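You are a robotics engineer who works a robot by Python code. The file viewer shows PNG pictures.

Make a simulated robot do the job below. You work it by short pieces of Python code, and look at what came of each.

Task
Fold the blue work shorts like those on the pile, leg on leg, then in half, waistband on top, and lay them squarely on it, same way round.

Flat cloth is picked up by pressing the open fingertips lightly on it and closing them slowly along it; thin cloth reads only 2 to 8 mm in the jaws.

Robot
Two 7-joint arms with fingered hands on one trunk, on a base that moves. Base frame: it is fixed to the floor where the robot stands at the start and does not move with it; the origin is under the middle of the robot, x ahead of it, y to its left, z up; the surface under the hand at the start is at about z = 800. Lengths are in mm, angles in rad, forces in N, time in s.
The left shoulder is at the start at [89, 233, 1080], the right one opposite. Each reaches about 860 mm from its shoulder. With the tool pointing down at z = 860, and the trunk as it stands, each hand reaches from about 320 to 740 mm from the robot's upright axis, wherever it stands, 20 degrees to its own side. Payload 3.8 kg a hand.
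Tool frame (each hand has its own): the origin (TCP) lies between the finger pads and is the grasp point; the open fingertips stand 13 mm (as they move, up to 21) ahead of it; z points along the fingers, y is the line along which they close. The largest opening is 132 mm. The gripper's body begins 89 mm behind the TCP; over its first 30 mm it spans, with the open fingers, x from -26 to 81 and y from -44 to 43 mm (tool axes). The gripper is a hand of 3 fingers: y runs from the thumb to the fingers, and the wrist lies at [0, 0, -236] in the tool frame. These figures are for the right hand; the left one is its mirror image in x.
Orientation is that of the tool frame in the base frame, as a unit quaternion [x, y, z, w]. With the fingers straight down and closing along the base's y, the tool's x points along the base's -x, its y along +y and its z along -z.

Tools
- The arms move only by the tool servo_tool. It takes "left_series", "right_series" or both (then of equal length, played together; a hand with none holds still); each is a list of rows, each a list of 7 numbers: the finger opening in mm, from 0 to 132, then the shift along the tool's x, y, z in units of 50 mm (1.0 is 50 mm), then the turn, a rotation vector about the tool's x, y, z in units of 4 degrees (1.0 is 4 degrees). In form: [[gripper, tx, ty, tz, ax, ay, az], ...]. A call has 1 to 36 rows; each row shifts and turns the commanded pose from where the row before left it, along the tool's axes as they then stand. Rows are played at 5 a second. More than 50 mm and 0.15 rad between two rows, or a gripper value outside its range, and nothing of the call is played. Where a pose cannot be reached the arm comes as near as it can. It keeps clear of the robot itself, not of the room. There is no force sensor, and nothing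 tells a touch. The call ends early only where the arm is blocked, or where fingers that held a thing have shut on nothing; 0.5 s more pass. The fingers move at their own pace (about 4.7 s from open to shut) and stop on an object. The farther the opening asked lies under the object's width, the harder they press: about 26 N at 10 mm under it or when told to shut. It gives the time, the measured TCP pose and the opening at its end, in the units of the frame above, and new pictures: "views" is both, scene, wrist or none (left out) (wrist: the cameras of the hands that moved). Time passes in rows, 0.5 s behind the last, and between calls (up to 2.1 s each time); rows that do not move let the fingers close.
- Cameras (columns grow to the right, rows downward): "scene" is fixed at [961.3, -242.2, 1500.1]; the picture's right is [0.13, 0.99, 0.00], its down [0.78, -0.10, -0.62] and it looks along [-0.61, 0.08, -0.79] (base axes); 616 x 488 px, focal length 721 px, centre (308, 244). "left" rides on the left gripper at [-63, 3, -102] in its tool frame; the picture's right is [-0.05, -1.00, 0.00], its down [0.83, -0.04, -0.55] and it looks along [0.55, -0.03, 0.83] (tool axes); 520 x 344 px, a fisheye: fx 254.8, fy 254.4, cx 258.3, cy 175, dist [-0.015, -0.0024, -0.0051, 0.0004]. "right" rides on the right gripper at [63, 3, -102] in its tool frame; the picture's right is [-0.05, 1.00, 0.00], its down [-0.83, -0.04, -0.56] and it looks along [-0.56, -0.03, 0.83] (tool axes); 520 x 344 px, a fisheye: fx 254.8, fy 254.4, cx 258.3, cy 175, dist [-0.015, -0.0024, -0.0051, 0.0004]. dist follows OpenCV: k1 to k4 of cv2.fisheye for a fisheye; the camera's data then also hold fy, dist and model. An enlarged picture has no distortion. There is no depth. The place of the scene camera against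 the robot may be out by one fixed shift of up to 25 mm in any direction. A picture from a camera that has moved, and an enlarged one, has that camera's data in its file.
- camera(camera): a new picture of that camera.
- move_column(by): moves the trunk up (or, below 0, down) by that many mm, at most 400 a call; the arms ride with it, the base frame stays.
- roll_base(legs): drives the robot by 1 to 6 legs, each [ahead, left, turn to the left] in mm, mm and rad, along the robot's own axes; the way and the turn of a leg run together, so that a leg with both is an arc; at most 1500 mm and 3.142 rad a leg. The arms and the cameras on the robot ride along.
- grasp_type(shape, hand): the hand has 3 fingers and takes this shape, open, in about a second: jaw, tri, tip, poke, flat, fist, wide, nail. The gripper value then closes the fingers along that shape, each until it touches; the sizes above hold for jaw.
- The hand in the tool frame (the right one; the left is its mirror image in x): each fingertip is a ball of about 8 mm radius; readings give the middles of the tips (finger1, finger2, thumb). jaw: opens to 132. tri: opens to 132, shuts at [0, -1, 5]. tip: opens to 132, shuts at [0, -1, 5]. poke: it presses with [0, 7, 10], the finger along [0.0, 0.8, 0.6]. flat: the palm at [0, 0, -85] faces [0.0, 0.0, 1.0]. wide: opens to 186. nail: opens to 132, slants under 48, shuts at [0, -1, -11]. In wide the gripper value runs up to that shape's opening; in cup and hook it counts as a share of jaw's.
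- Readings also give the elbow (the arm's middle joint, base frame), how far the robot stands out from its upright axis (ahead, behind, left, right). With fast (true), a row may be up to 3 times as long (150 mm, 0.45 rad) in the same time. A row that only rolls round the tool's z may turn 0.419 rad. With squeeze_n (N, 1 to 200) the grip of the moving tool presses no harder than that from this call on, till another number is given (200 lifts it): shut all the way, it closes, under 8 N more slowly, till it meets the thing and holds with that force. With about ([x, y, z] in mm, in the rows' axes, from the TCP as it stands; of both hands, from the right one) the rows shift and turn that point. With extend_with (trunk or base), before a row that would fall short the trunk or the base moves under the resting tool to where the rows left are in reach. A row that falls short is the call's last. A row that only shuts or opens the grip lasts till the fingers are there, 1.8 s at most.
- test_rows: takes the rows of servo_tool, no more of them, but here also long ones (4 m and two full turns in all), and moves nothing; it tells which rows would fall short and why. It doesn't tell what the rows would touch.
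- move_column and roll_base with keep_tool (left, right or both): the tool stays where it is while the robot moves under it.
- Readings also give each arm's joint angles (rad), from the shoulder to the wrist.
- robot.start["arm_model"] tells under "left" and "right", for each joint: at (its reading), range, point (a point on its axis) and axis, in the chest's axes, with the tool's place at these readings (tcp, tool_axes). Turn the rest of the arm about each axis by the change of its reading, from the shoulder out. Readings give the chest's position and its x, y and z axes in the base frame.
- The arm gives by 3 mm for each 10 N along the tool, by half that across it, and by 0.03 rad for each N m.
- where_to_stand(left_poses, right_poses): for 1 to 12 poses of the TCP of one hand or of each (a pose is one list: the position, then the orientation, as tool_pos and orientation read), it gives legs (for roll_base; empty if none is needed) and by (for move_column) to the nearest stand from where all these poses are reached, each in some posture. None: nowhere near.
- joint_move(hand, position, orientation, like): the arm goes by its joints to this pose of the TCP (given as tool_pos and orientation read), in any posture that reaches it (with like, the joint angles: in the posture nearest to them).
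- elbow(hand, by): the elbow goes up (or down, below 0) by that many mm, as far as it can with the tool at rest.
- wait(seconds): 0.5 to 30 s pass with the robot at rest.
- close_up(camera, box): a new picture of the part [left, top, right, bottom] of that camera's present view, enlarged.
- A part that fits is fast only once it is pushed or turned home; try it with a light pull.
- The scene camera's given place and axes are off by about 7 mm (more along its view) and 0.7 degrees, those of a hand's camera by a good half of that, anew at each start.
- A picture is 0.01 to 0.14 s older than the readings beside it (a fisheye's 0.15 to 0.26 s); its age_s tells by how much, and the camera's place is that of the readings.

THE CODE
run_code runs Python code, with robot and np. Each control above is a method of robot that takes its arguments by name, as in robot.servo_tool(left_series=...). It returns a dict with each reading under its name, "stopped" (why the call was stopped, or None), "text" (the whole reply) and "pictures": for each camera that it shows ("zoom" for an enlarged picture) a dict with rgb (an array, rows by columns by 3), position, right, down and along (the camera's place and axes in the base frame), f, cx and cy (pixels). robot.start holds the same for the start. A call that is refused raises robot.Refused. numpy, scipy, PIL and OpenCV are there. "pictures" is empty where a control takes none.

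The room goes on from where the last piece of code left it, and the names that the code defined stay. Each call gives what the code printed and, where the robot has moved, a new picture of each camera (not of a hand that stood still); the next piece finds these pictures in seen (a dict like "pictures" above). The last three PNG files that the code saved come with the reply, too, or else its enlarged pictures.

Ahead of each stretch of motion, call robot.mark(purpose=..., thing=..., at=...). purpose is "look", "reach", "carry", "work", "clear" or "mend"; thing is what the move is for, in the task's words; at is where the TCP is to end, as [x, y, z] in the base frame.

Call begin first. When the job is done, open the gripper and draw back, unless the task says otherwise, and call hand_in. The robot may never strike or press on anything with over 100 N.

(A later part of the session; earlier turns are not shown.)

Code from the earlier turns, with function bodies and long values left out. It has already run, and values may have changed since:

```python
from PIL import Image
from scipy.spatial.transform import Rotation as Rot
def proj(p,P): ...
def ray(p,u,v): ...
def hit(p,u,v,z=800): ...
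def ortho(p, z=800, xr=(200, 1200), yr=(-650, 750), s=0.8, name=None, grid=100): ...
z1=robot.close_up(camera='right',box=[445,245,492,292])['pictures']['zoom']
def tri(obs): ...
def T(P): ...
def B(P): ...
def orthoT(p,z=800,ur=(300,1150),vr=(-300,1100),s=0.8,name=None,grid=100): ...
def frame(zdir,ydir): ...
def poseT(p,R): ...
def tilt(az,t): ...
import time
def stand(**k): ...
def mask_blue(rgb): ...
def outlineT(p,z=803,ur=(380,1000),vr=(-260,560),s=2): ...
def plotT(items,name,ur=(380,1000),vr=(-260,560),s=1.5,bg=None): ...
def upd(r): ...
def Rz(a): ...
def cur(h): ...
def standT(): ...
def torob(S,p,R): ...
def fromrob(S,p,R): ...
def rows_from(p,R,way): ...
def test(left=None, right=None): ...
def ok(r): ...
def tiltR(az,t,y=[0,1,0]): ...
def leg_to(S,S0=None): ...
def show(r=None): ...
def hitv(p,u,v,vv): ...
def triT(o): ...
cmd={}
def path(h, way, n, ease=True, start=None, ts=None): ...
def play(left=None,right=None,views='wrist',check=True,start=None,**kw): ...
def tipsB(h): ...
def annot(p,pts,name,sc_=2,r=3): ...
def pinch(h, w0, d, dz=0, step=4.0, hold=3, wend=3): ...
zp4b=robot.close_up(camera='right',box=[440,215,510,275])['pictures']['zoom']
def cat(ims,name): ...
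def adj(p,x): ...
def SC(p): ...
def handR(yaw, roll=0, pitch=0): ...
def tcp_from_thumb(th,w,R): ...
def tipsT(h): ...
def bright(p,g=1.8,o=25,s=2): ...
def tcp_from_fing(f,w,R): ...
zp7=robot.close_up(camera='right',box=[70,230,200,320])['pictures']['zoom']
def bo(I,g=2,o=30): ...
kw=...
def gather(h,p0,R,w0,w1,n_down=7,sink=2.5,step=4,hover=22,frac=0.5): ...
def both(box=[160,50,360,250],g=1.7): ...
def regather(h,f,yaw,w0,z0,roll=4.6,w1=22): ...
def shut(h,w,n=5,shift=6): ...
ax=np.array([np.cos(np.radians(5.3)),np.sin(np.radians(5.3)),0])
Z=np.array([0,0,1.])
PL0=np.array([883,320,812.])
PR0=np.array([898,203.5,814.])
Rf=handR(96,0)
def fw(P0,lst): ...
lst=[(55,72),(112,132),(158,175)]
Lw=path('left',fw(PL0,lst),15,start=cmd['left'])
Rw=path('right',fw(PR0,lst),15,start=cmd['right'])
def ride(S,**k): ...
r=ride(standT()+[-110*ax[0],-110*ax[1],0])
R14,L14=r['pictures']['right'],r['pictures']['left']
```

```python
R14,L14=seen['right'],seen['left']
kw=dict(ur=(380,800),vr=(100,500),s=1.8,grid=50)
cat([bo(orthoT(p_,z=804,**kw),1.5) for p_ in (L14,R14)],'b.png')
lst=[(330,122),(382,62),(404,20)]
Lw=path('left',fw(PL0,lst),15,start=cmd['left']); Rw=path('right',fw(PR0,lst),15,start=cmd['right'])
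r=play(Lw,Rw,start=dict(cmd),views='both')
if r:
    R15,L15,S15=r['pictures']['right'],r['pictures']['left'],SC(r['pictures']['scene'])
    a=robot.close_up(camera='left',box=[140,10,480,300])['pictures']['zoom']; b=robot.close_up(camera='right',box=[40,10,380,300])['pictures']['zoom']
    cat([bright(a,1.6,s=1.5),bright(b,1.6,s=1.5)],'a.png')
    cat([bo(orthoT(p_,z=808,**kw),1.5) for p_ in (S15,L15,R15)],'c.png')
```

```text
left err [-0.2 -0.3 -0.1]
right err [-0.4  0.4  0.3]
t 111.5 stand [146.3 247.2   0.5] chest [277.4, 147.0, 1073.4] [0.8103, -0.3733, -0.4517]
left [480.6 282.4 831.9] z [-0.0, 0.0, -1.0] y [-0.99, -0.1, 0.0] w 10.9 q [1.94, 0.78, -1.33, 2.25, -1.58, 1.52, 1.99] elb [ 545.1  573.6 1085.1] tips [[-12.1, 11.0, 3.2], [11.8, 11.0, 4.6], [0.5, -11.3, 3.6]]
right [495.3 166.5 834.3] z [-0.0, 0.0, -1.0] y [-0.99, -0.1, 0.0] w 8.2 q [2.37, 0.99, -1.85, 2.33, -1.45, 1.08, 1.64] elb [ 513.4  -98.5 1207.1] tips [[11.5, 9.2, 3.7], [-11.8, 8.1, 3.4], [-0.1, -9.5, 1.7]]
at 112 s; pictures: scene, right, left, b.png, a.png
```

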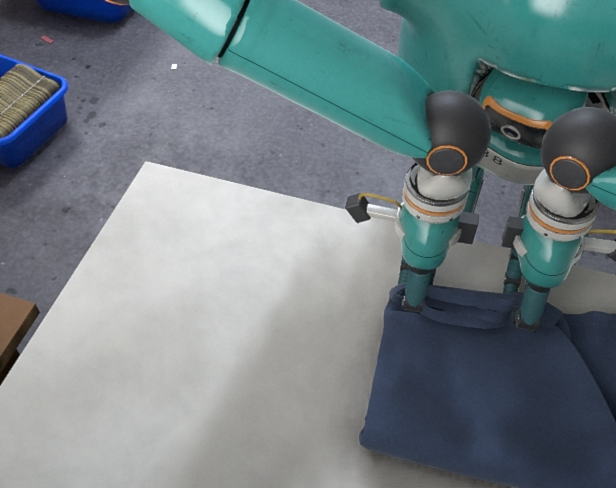

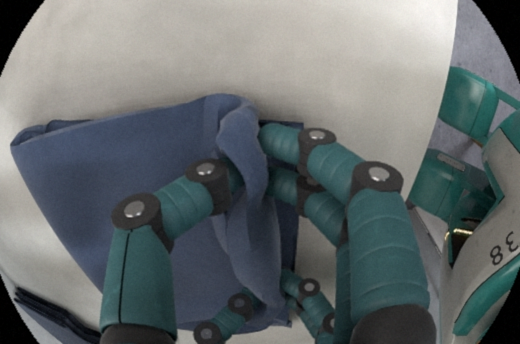

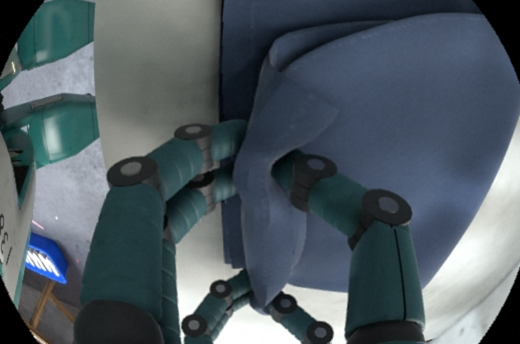

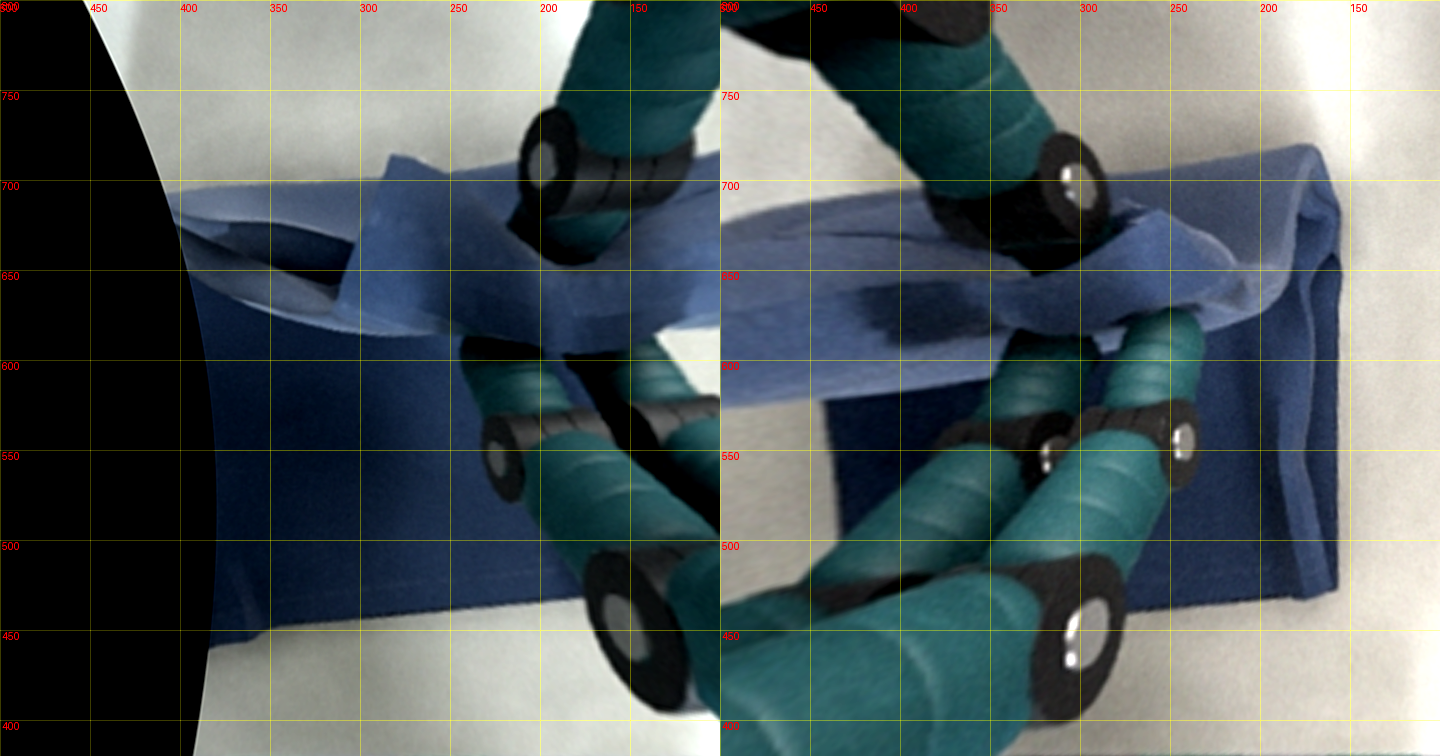

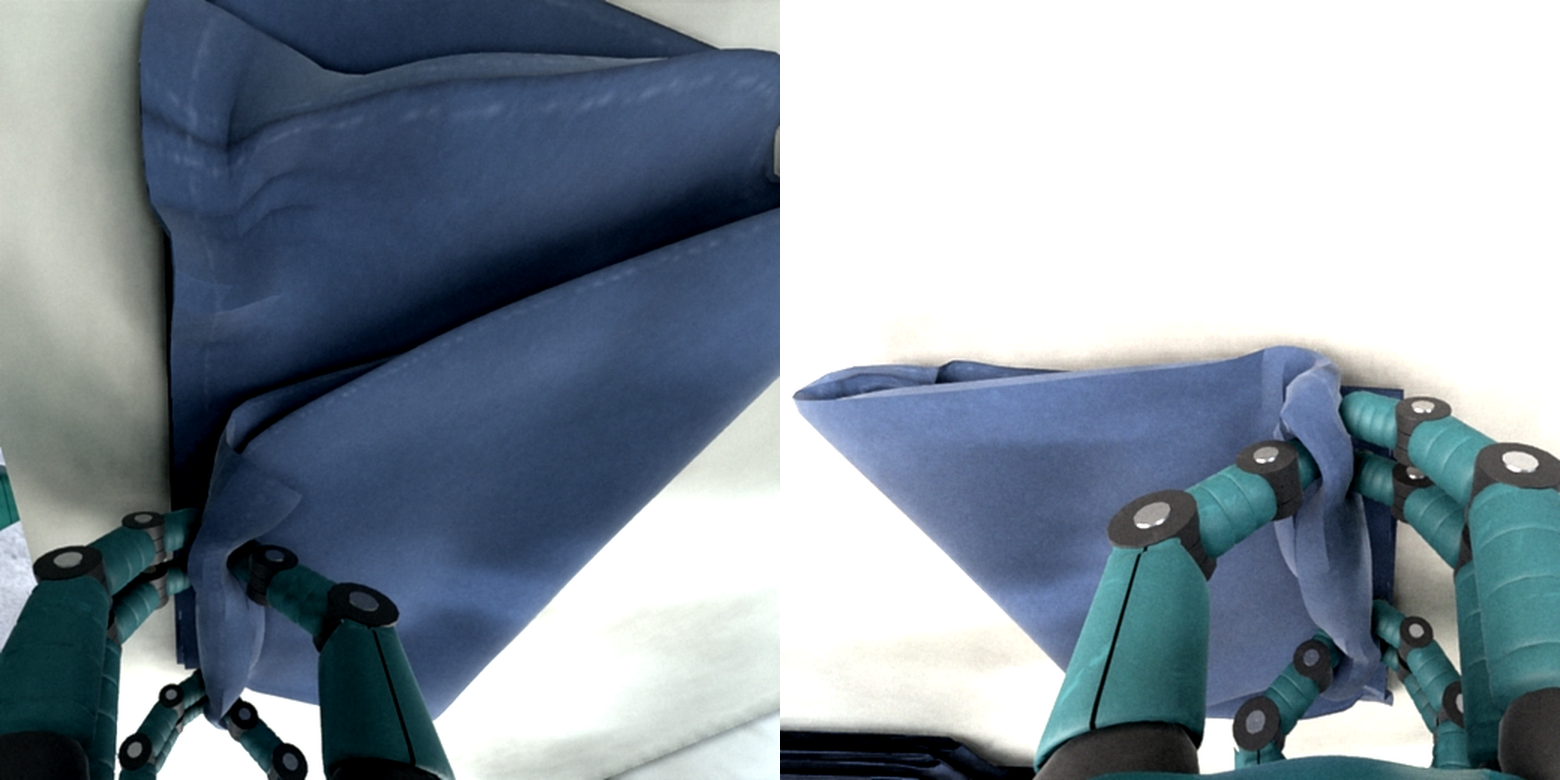

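View /workdir/runs/start0/c.png

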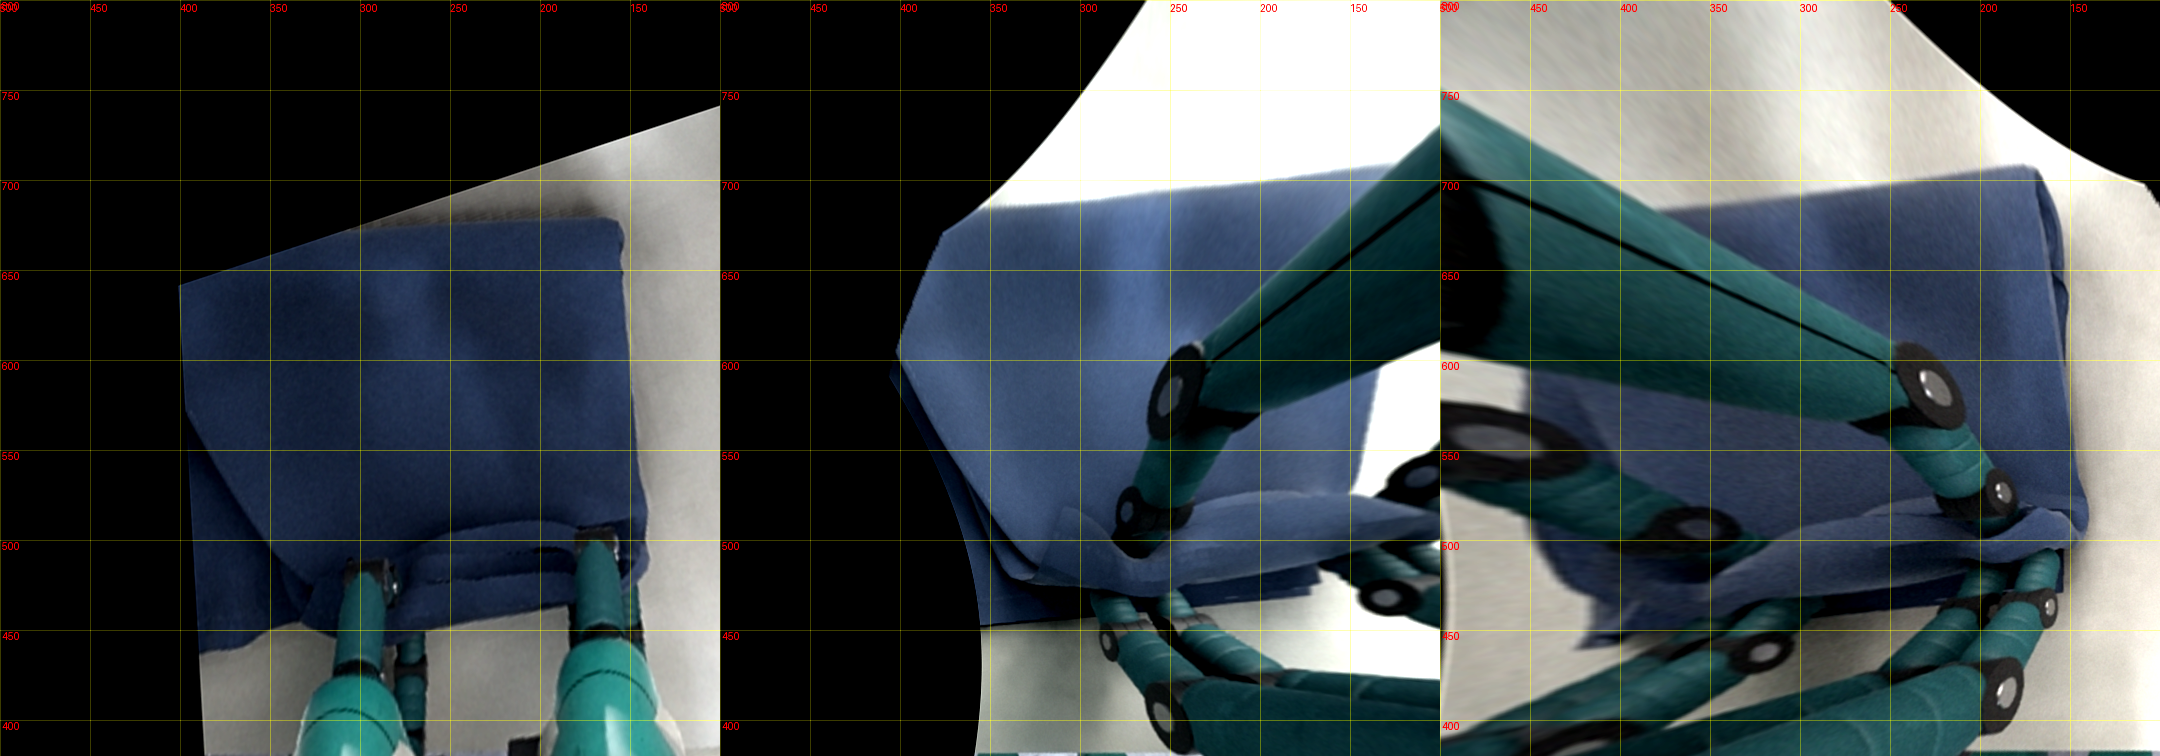

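```python
yd=Rf[:,1]
def lay(h,P0):
    p1=P0-ax*418+Z*13
    W=path(h,[(0,p1,Rf)],4,start=cmd[h])
    for i,w in enumerate([12,17,23,28,34,39,45,50]): W.append((w,p1+yd*(w-8)/2+Z*0.3*i,Rf))
    return W
r=play(lay('left',PL0),lay('right',PR0),start=dict(cmd),views='both')
if r:
    print(tipsT('left'),tipsT('right'))
    a,b=both([160,50,380,300]); S16=SC(robot.close_up(camera='scene',box=[370,240,600,400])['pictures']['zoom']); bright(S16,2.2,s=1.6).save('b.png')
```

```text
left err [-0.4  0.4  0.2]
right err [ 0.4  0.5 -0.2]
t 114.5 stand [146.3 247.1   0.5] chest [277.5, 146.9, 1072.7] [0.8098, -0.373, -0.4528]
left [445.5 279.6 827.3] z [-0.0, 0.0, -1.0] y [-0.99, -0.1, 0.0] w 51.3 q [1.94, 0.74, -1.34, 2.34, -1.61, 1.52, 2.12] elb [ 549.7  559.1 1079. ] tips [[-12.2, 33.5, 6.0], [11.9, 33.9, 5.1], [0.1, -35.1, 4.2]]
right [461.3 163.2 828.9] z [-0.0, 0.0, -1.0] y [-0.99, -0.1, 0.0] w 54.4 q [2.39, 0.97, -1.87, 2.44, -1.51, 1.06, 1.78] elb [ 514.3  -93.7 1209.9] tips [[11.4, 33.1, 5.2], [-11.4, 32.9, 4.8], [-0.1, -39.1, 5.0]]
[[410.9 288.3 821.4]
 [412.9 264.3 822.2]
 [480.4 283.  823. ]] [[429.6 148.5 823.8]
 [427.4 171.2 824.3]
 [500.2 167.3 823.7]]
at 115 s; pictures: scene, right, left, a.png, b.png
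```

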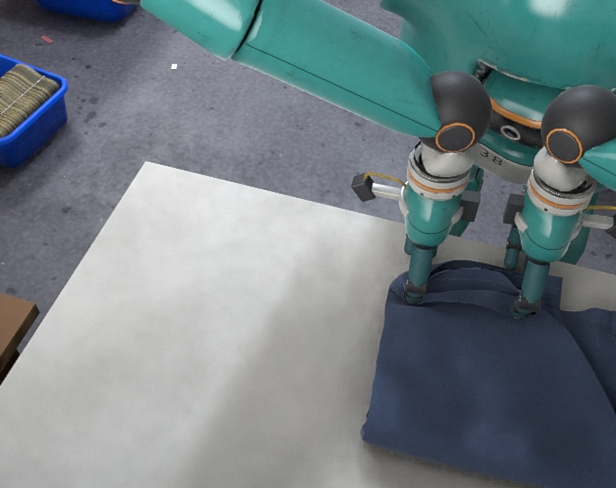

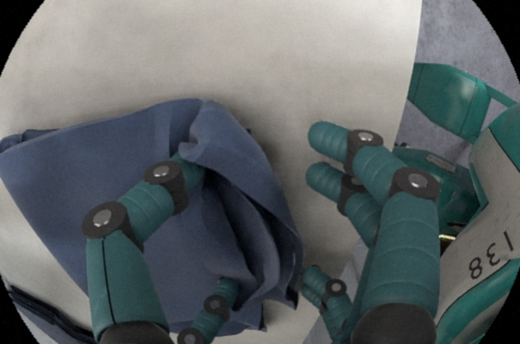

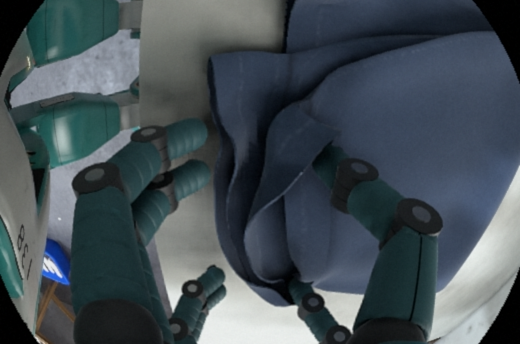

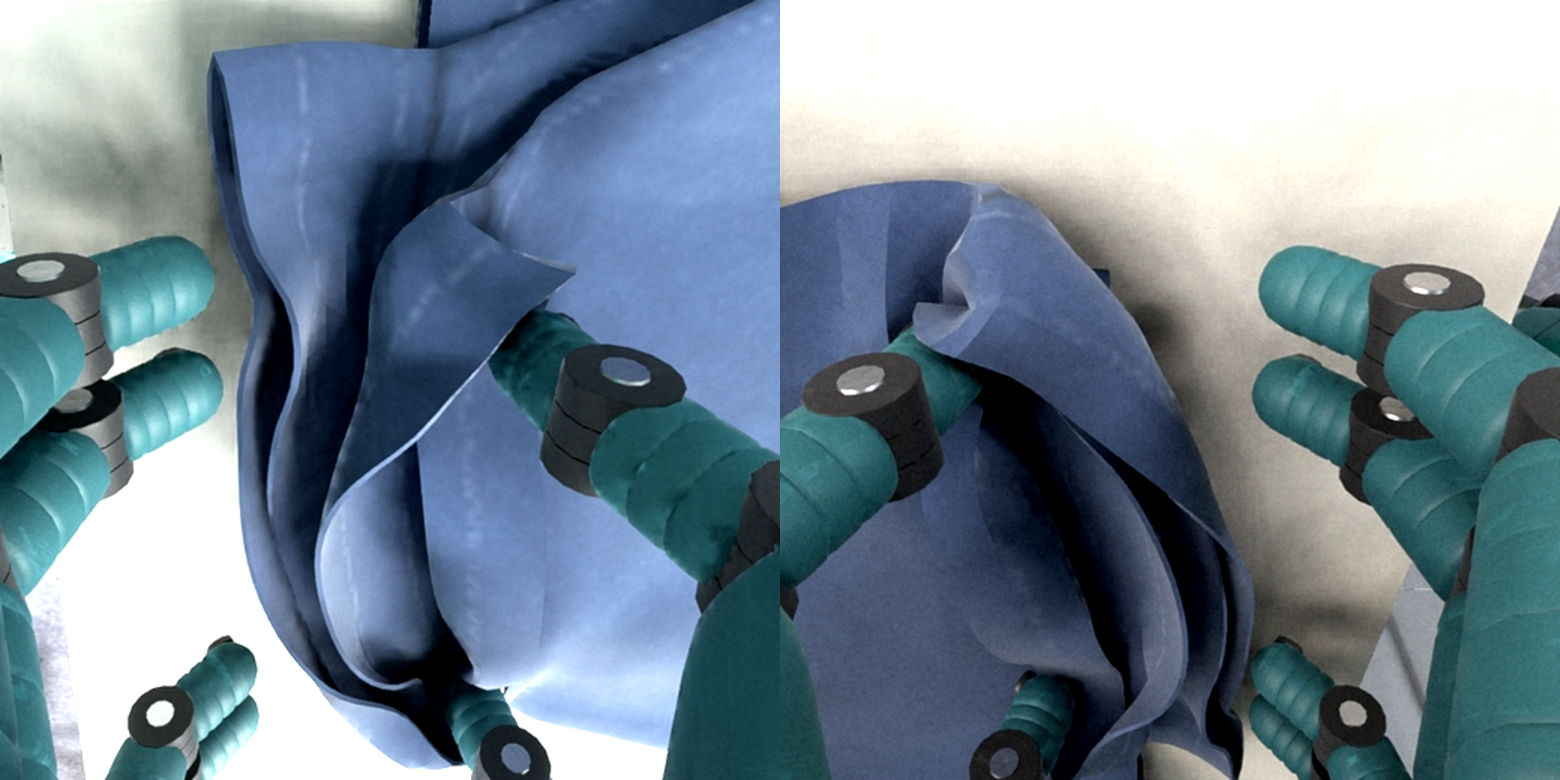

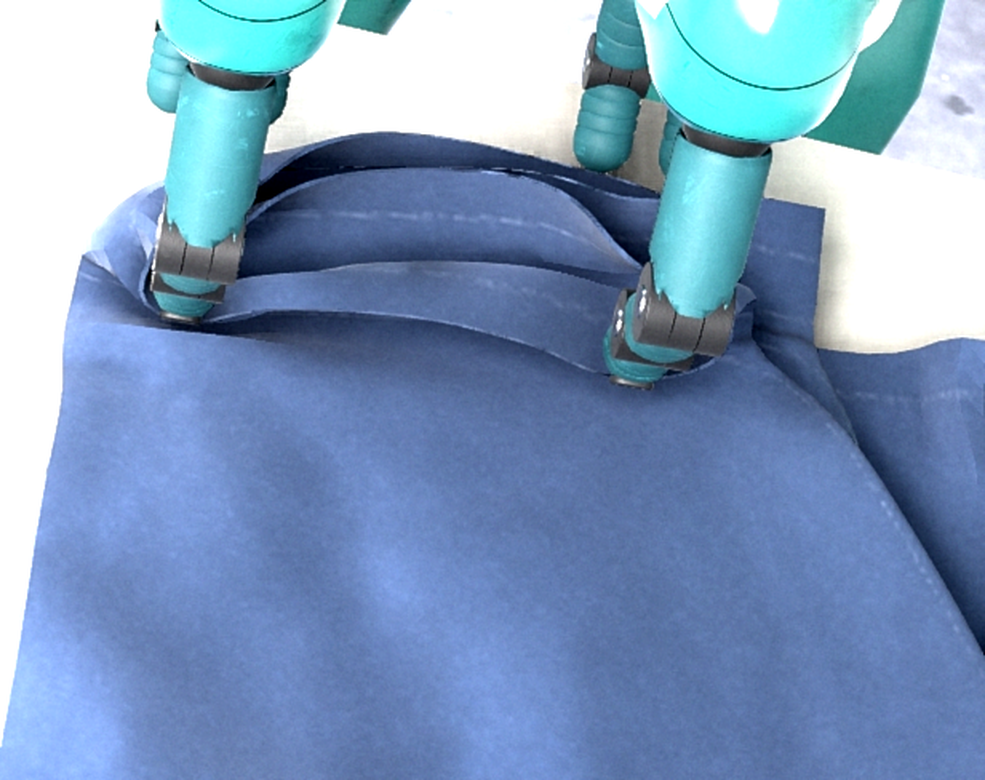

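```python
robot.mark(purpose='clear',thing='blue work shorts, waistband',at=B([430,220,880]).tolist())
def sweep(h):
    p,R=cmd[h]; W=[]
    for d,dz,w in [(7,1,48),(15,3,45),(24,5,42),(33,6,39),(42,7,36),(50,10,33),(56,18,30),(58,32,28),(58,46,28),(56,56,28)]:
        W.append((w,p+yd*(d-(50-w)/2)+Z*dz,R))
    return W
r=play(sweep('left'),sweep('right'),start=dict(cmd),views='both')
if r:
    a,b=both([120,20,400,300]); S16=SC(robot.close_up(camera='scene',box=[350,230,616,488])['pictures']['zoom']); bright(S16,2.2,s=1.6).save('b.png')
```

```text
NOT PLAYED right hand would fall short: row 5, 6, 7 (row 5: joint 4, 6 at its end (1 is at the shoulder); short by 9.0 mm and 0.0 rad; the last pose is in reach with the trunk moved by 50.0 mm; with extend_with the robot looks for a place from which the rows are in reach)
left fingertips at the last pose, as now bent (base frame): [[453.0, 100.0, 878.0], [445.0, 78.0, 878.0], [513.0, 67.0, 879.0]]
right fingertips at the last pose, as now bent (base frame): [[409.0, -34.0, 880.0], [417.0, -11.0, 880.0], [477.0, -45.0, 880.0]]
at 115 s; pictures: scene
```

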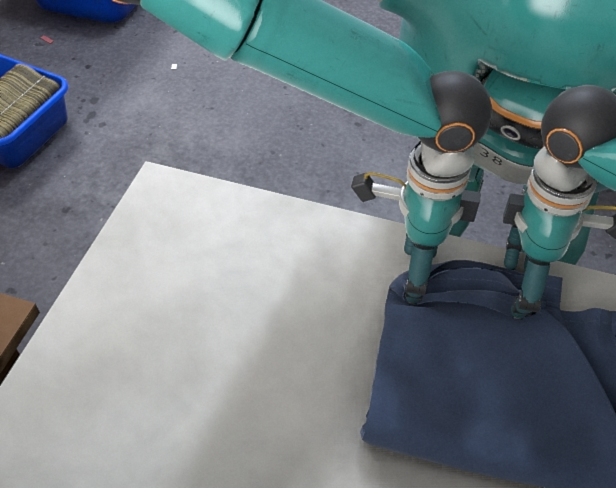

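```python
def sweep(h):
    p,R=cmd[h]; th=p+R@[0,-(25+9),4.1]; W=[]
    for d,dz,w,ro in [(7,1,48,1.5),(15,3,45,3),(24,5,42,5),(33,6,39,7),(42,7,36,8.5),(50,10,33,10),(56,18,30,11),(58,32,28,11),(58,46,28,10),(55,56,28,9)]:
        R2=handR(96,ro); W.append((w,tcp_from_thumb(th+yd*d+Z*dz,w,R2),R2))
    return W
r=play(sweep('left'),sweep('right'),start=dict(cmd),views='both')
if r:
    a,b=both([60,20,400,300]); S16=SC(robot.close_up(camera='scene',box=[350,230,616,488])['pictures']['zoom']); bright(S16,2.2,s=1.6).save('b.png')
```

```text
left err [ 0.2 -0.1 -0.2]
right err [ 0.4  0.5 -0.1]
t 117.8 stand [146.3 247.2   0.5] chest [277.3, 147.0, 1073.5] [0.8104, -0.3733, -0.4515]
left [403.3 274.6 886.4] z [-0.15, -0.02, -0.99] y [-0.98, -0.1, 0.16] w 27.5 q [1.99, 0.74, -1.18, 2.35, -1.31, 1.53, 2.15] elb [ 548.8  556.3 1103. ] tips [[-11.6, 21.1, 4.8], [12.3, 21.9, 5.0], [-0.2, -23.2, 4.0]]
right [418.5 158.7 888.5] z [-0.16, -0.02, -0.99] y [-0.98, -0.1, 0.16] w 27.9 q [2.46, 1.05, -1.73, 2.46, -1.14, 1.14, 1.64] elb [ 492.9 -111.6 1235. ] tips [[12.3, 22.4, 4.6], [-12.7, 22.3, 4.9], [0.8, -22.6, 4.1]]
at 118 s; pictures: scene, right, left, a.png, b.png
```

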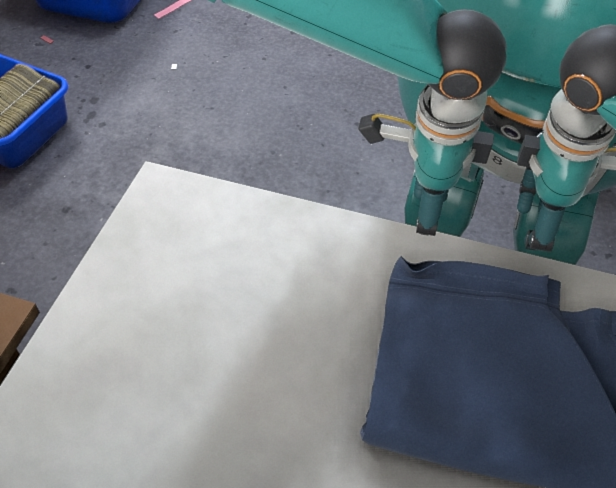

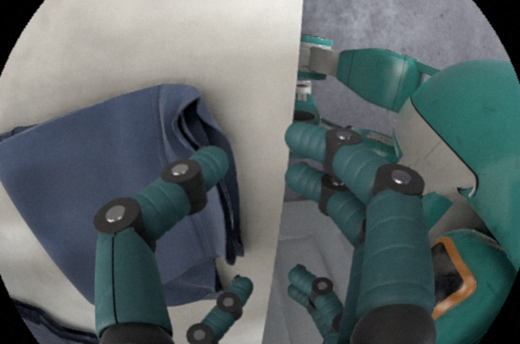

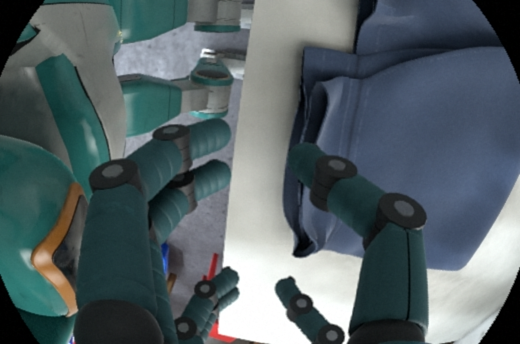

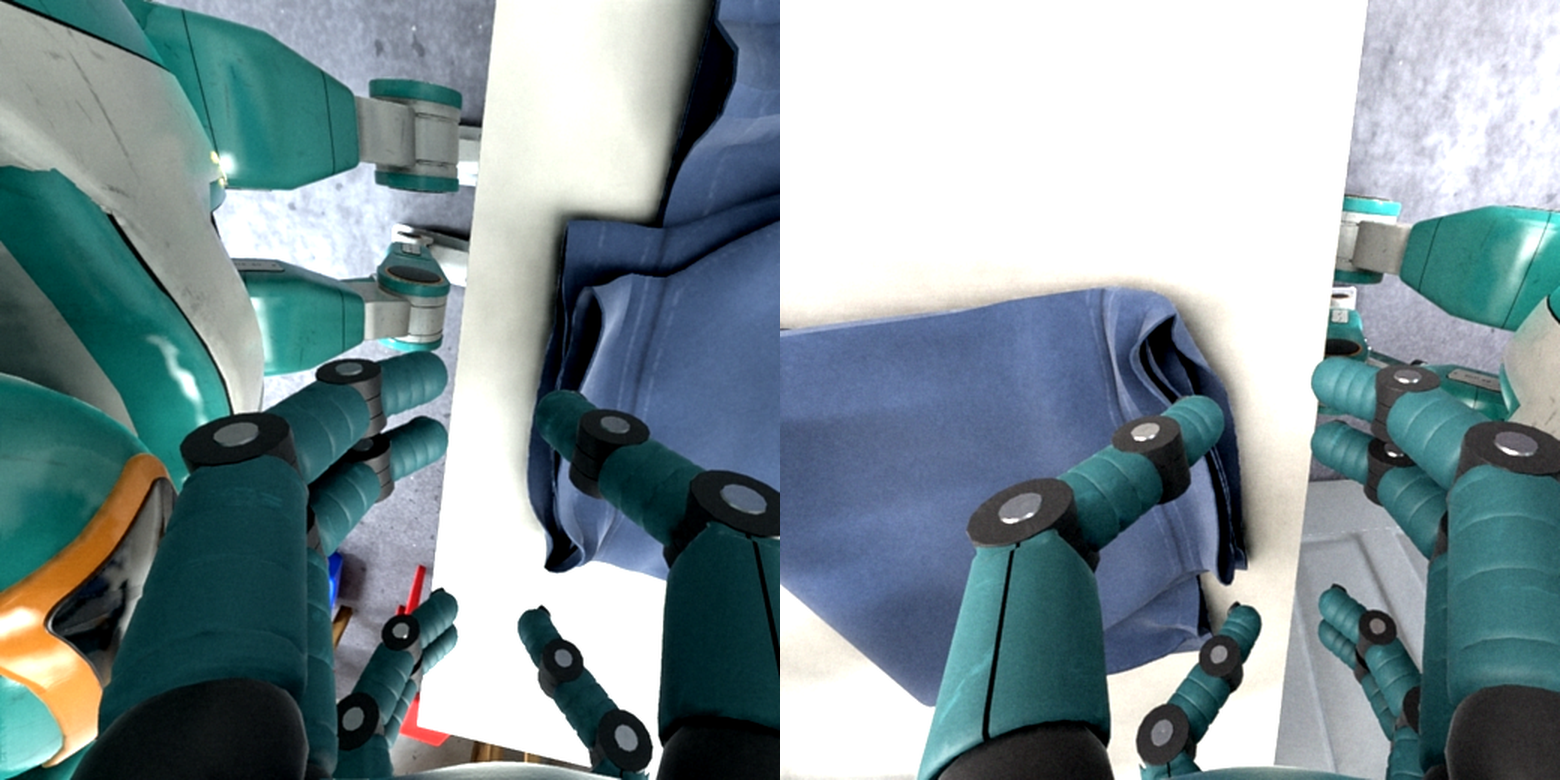

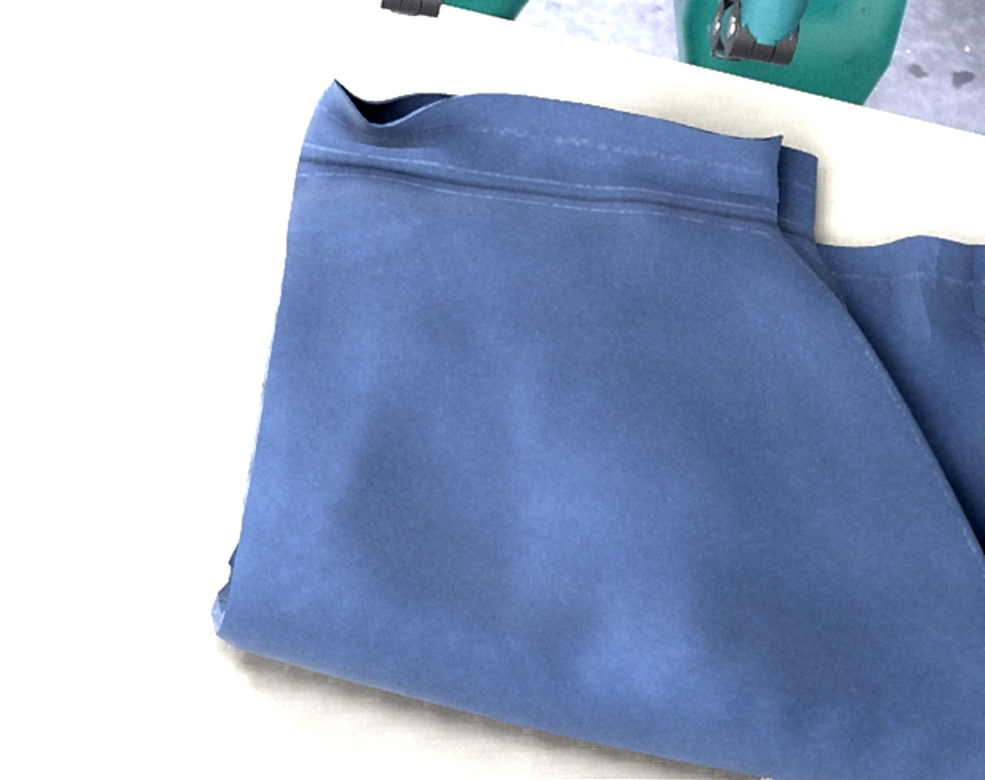

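```python
S17=SC(seen['scene']); L17,R17=seen['left'],seen['right']
kw=dict(ur=(380,720),vr=(100,480),s=2,grid=50)
cat([bo(orthoT(p_,z=810,**kw),1.5) for p_ in (S17,L17)],'a.png')
def up(p,box,s=4,g=2):
    im=np.clip((p['rgb'][box[1]:box[3],box[0]:box[2]].astype(float)-20)*g,0,255).astype(np.uint8); return Image.fromarray(im).resize(((box[2]-box[0])*s,(box[3]-box[1])*s),Image.LANCZOS)
cat([up(z1,(300,160,440,300),5,1.5),up(zp4b,(280,130,420,270),5,1.5),up(zp7,(410,170,520,320),5,1.5)],'b.png')
zp17=robot.close_up(camera='right',box=[15,285,100,344])['pictures']['zoom']; bright(zp17,1.6,s=1.8).save('c.png')
```

```text
at 118 s; pictures: a.png, b.png, c.png
```

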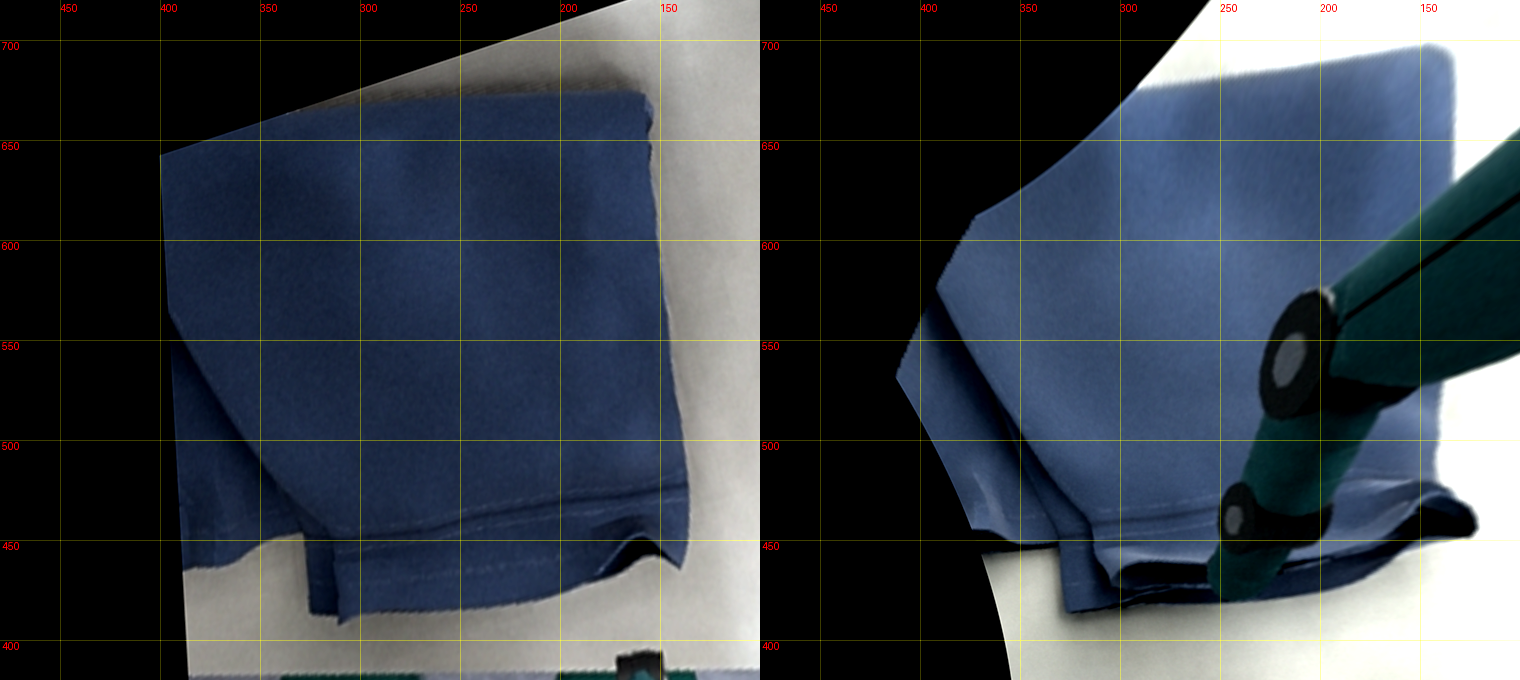

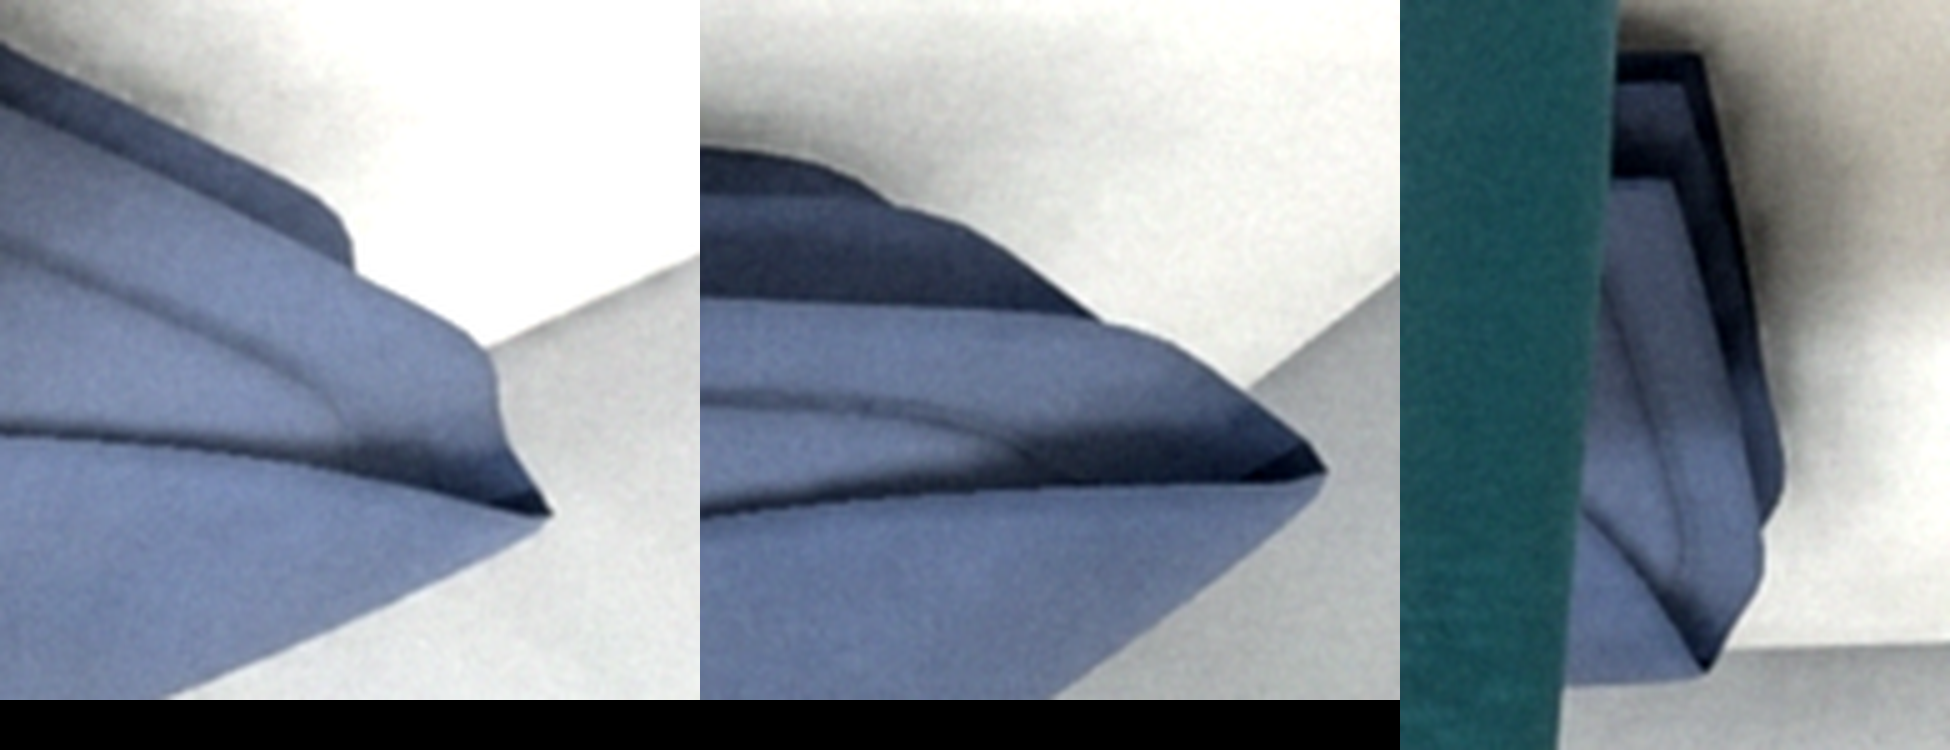

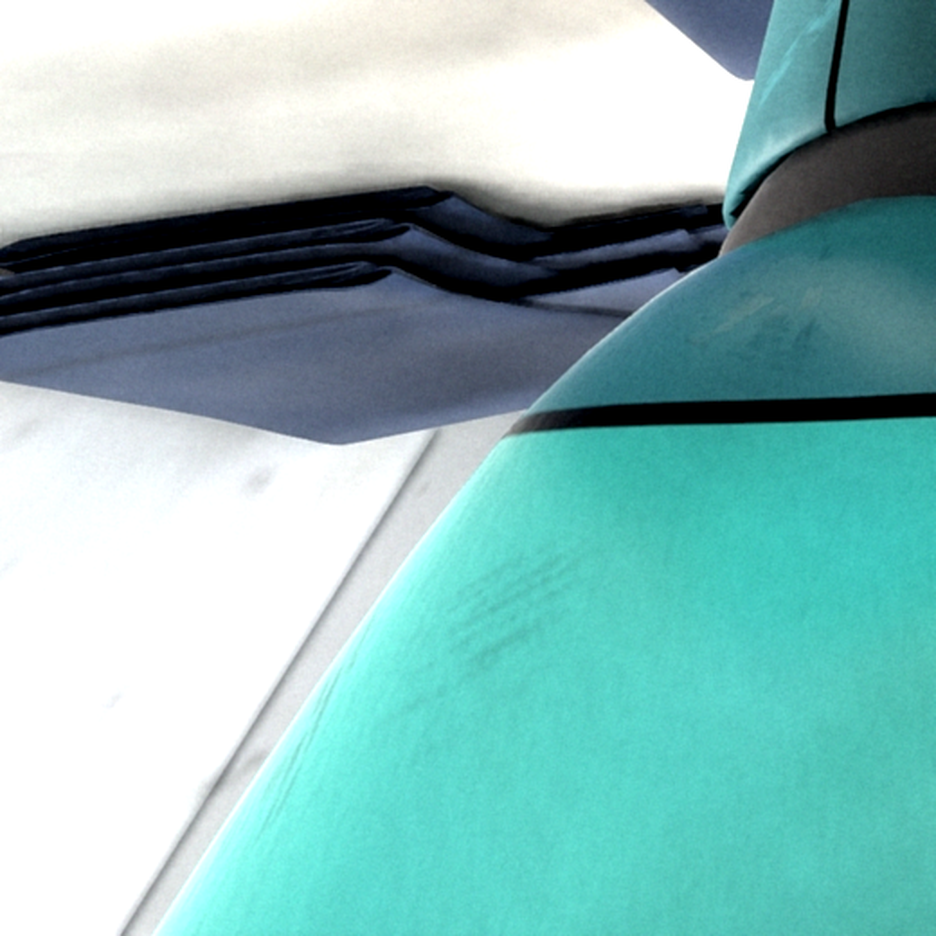

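```python
def packR(yaw,pitch,roll=0):
    # thumb beyond the fold edge; pitch leans the fingers toward the centre-fold end
    Rv=handR(yaw,0); e=Rv[:,0]; y=Rv[:,1]
    return Rot.from_rotvec(np.cross([0,0,-1.],y)*np.radians(roll)).as_matrix()@Rot.from_rotvec(np.cross([0,0,-1.],e)*np.radians(pitch)).as_matrix()@Rv
print(packR(180,30)[:,2].round(2).tolist(),packR(90,30,8)[:,2].round(2).tolist(),handR(90,8)[:,2].round(2).tolist())
def shoulder(S,h): return fromrob(S,np.array([89,233 if h=='left' else -233,1085.]),np.eye(3))[0]
def elbow_worst(S,p,R):
    s=shoulder(S,'left'); w=np.array(p)-R[:,2]*236; d=np.linalg.norm(w-s); a=(323**2-299**2+d*d)/(2*d); rr=np.sqrt(max(323**2-a*a,0)); n=(w-s)/d
    return (s+n*a)[1]+rr*np.sqrt(1-n[1]**2)
t0=time.time(); SP=standT()
for h in (20,28,36,44):
  for v0 in (400,440,480,520):
    s=''
    for pl_,pr_ in ((15,30),(30,35)):
        S=(245,v0,h)
        Lp=[(SP,[650,385,900],packR(93,pl_)),(SP,[640,385,1090],packR(93,pl_)),(S,[720,520,1095],packR(150,pl_)),(S,[800,555,1090],packR(180,pl_)),(S,[800,795,865],packR(180,pl_))]
        Rp=[(SP,[650,195,900],packR(93,pr_)),(SP,[640,195,1090],packR(93,pr_)),(S,[885,425,1095],packR(150,pr_)),(S,[990,555,1090],packR(180,pr_)),(S,[990,795,865],packR(180,pr_))]
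        t=test(Lp,Rp)['text']
        msg='OK' if t.startswith('every') else ' | '.join(l.split(';')[0].replace('hand would fall short: ','')[:70] for l in t.split('\n') if 'fall short' in l)
        print(h,v0,pl_,pr_,'elbow v',round(elbow_worst(S,Lp[-1][1],Lp[-1][2])),msg)
print(time.time()-t0)
```

```text
[0.5, -0.0, -0.87] [-0.12, -0.5, -0.86] [-0.14, 0.0, -0.99]
20 400 15 30 elbow v 896 right row 5 (row 5: the arm is stretched
20 400 30 35 elbow v 927 right row 5 (row 5: the arm is stretched
20 440 15 30 elbow v 925 right row 5 (row 5: the arm is stretched
20 440 30 35 elbow v 956 right row 5 (row 5: the arm is stretched
20 480 15 30 elbow v 951 right row 5 (row 5: the arm is stretched
20 480 30 35 elbow v 983 right row 5 (row 5: the arm is stretched
20 520 15 30 elbow v 974 right row 5 (row 5: the arm is stretched
20 520 30 35 elbow v 1005 right row 5 (row 5: the arm is stretched
28 400 15 30 elbow v 869 right row 5 (row 5: the arm is stretched
28 400 30 35 elbow v 908 right row 5 (row 5: the arm is stretched
28 440 15 30 elbow v 899 right row 5 (row 5: the arm is stretched
28 440 30 35 elbow v 937 right row 5 (row 5: the arm is stretched
28 480 15 30 elbow v 925 right row 5 (row 5: the arm is stretched
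28 480 30 35 elbow v 963 right row 5 (row 5: the arm is stretched
28 520 15 30 elbow v 948 OK
28 520 30 35 elbow v 986 OK
36 400 15 30 elbow v 830 right row 5 (row 5: the arm is stretched
36 400 30 35 elbow v 881 right row 5 (row 5: the arm is stretched
36 440 15 30 elbow v 862 right row 5 (row 5: the arm is stretched
36 440 30 35 elbow v 911 right row 5 (row 5: the arm is stretched
36 480 15 30 elbow v 890 left row 4 (row 4: the arm is stretched
36 480 30 35 elbow v 938 OK
36 520 15 30 elbow v 914 left row 4 (row 4: the arm is stretched
36 520 30 35 elbow v 961 OK
44 400 15 30 elbow v 762 left row 4, 5 (row 4: the arm is stretched | right row 5 (row 5: the arm is stretched
44 400 30 35 elbow v 845 right row 5 (row 5: the arm is stretched
44 440 15 30 elbow v 805 left row 4, 5 (row 4: the arm is stretched
44 440 30 35 elbow v 877 OK
44 480 15 30 elbow v 839 left row 4, 5 (row 4: the arm is stretched
44 480 30 35 elbow v 905 right row 3 (row 3: joint 1, 6 at its end (1 is at the shoulder)
44 520 15 30 elbow v 866 left row 3, 4, 5 (row 3: the arm would meet the other arm | right row 3 (row 3: joint 1, 6 at its end (1 is at the shoulder)
44 520 30 35 elbow v 930 right row 3 (row 3: joint 1, 6 at its end (1 is at the shoulder)
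13.775099277496338
at 118 s; pictures: scene
```

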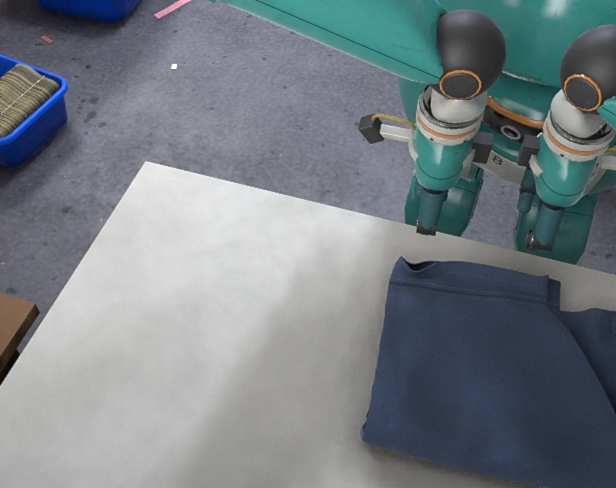

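```python
def seq(S,vend=790,rr=-10,plend=16,ycar=-260):
    cl=np.array([475,ycar+135,1110.]); cr=np.array([610,ycar,1110.]); I3=np.eye(3)
    Lp=[(SP,[650,385,880],packR(93,22,10)),(SP,[640,385,818],packR(93,22,14)),(SP,[630,330,1000],packR(105,24,5)),(SP,)+fromrob(SP,cl,packR(137,26)),(S,[800,540,1090],packR(180,30)),(S,[800,660,985],packR(180,24)),(S,[800,vend,865],packR(180,plend))]
    Rp=[(SP,[655,200,880],packR(93,28,10)),(SP,[645,200,818],packR(93,28,14)),(SP,[680,146,1000],packR(105,30,5)),(SP,)+fromrob(SP,cr,packR(137,32)),(S,[988,540,1090],packR(180,33)),(S,[988,660,985],packR(180,34,rr/2)),(S,[988,vend,865],packR(180,35,rr))]
    t=test(Lp,Rp)['text']
    msg='OK' if t.startswith('every') else ' | '.join(l.replace('hand would fall short: ','')[:110] for l in t.split('\n') if 'fall short' in l)
    return [round(elbow_worst(S,x[1],x[2])) for x in Lp[-3:]],msg
for S in [(240,440,42),(240,425,42),(240,410,42),(240,440,39),(240,420,39),(235,430,45)]:
    for vend in (790,815):
        print(S,vend,seq(S,vend))
```

```text
(240, 440, 42) 790 ([704, 795, 820], 'OK')
(240, 440, 42) 815 ([704, 795, 823], 'OK')
(240, 425, 42) 790 ([702, 788, 807], 'OK')
(240, 425, 42) 815 ([702, 788, 808], 'OK')
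(240, 410, 42) 790 ([699, 781, 793], 'OK')
(240, 410, 42) 815 ([699, 781, 792], 'OK')
(240, 440, 39) 790 ([719, 809, 842], 'OK')
(240, 440, 39) 815 ([719, 809, 846], 'OK')
(240, 420, 39) 790 ([715, 800, 826], 'OK')
(240, 420, 39) 815 ([715, 800, 829], 'right row 7 (row 7: the arm is stretched; short by 7.0 mm and 0.0 rad; the last pose is in reach with the trun')
(235, 430, 45) 790 ([678, 768, 768], 'OK')
(235, 430, 45) 815 ([678, 768, 739], 'OK')
at 118 s; pictures: scene
```

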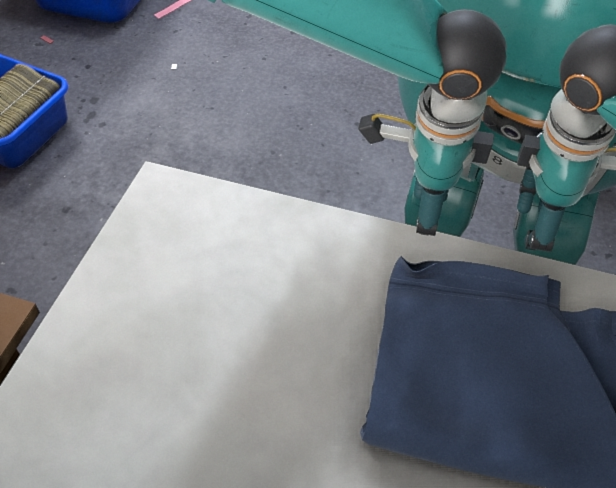

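```python
sc=robot.camera(camera='scene')['pictures']['scene']
pl=robot.camera(camera='left')['pictures']['left']; pr=robot.camera(camera='right')['pictures']['right']
I=orthoT(SC(sc),z=810,ur=(380,760),vr=(50,520),s=2.0,grid=50)
I.save('o.png')
cat([bright(pl,1.5,s=1.5),bright(pr,1.5,s=1.5)],'a.png')
Image.fromarray(sc['rgb']).resize((1232,976)).save('s.png')
show()
```

```text
t 117.8 stand [146.3 247.2   0.5] chest [277.3, 147.0, 1073.5] [0.8104, -0.3733, -0.4515]
left [403.3 274.6 886.4] z [-0.15, -0.02, -0.99] y [-0.98, -0.1, 0.16] w 27.5 q [1.99, 0.74, -1.18, 2.35, -1.31, 1.53, 2.15] elb [ 548.8  556.3 1103. ] tips [[-11.6, 21.1, 4.8], [12.3, 21.9, 5.0], [-0.2, -23.2, 4.0]]
right [418.5 158.7 888.5] z [-0.16, -0.02, -0.99] y [-0.98, -0.1, 0.16] w 27.9 q [2.46, 1.05, -1.73, 2.46, -1.14, 1.14, 1.64] elb [ 492.9 -111.6 1235. ] tips [[12.3, 22.4, 4.6], [-12.7, 22.3, 4.9], [0.8, -22.6, 4.1]]
at 118 s; pictures: o.png, a.png, s.png
```

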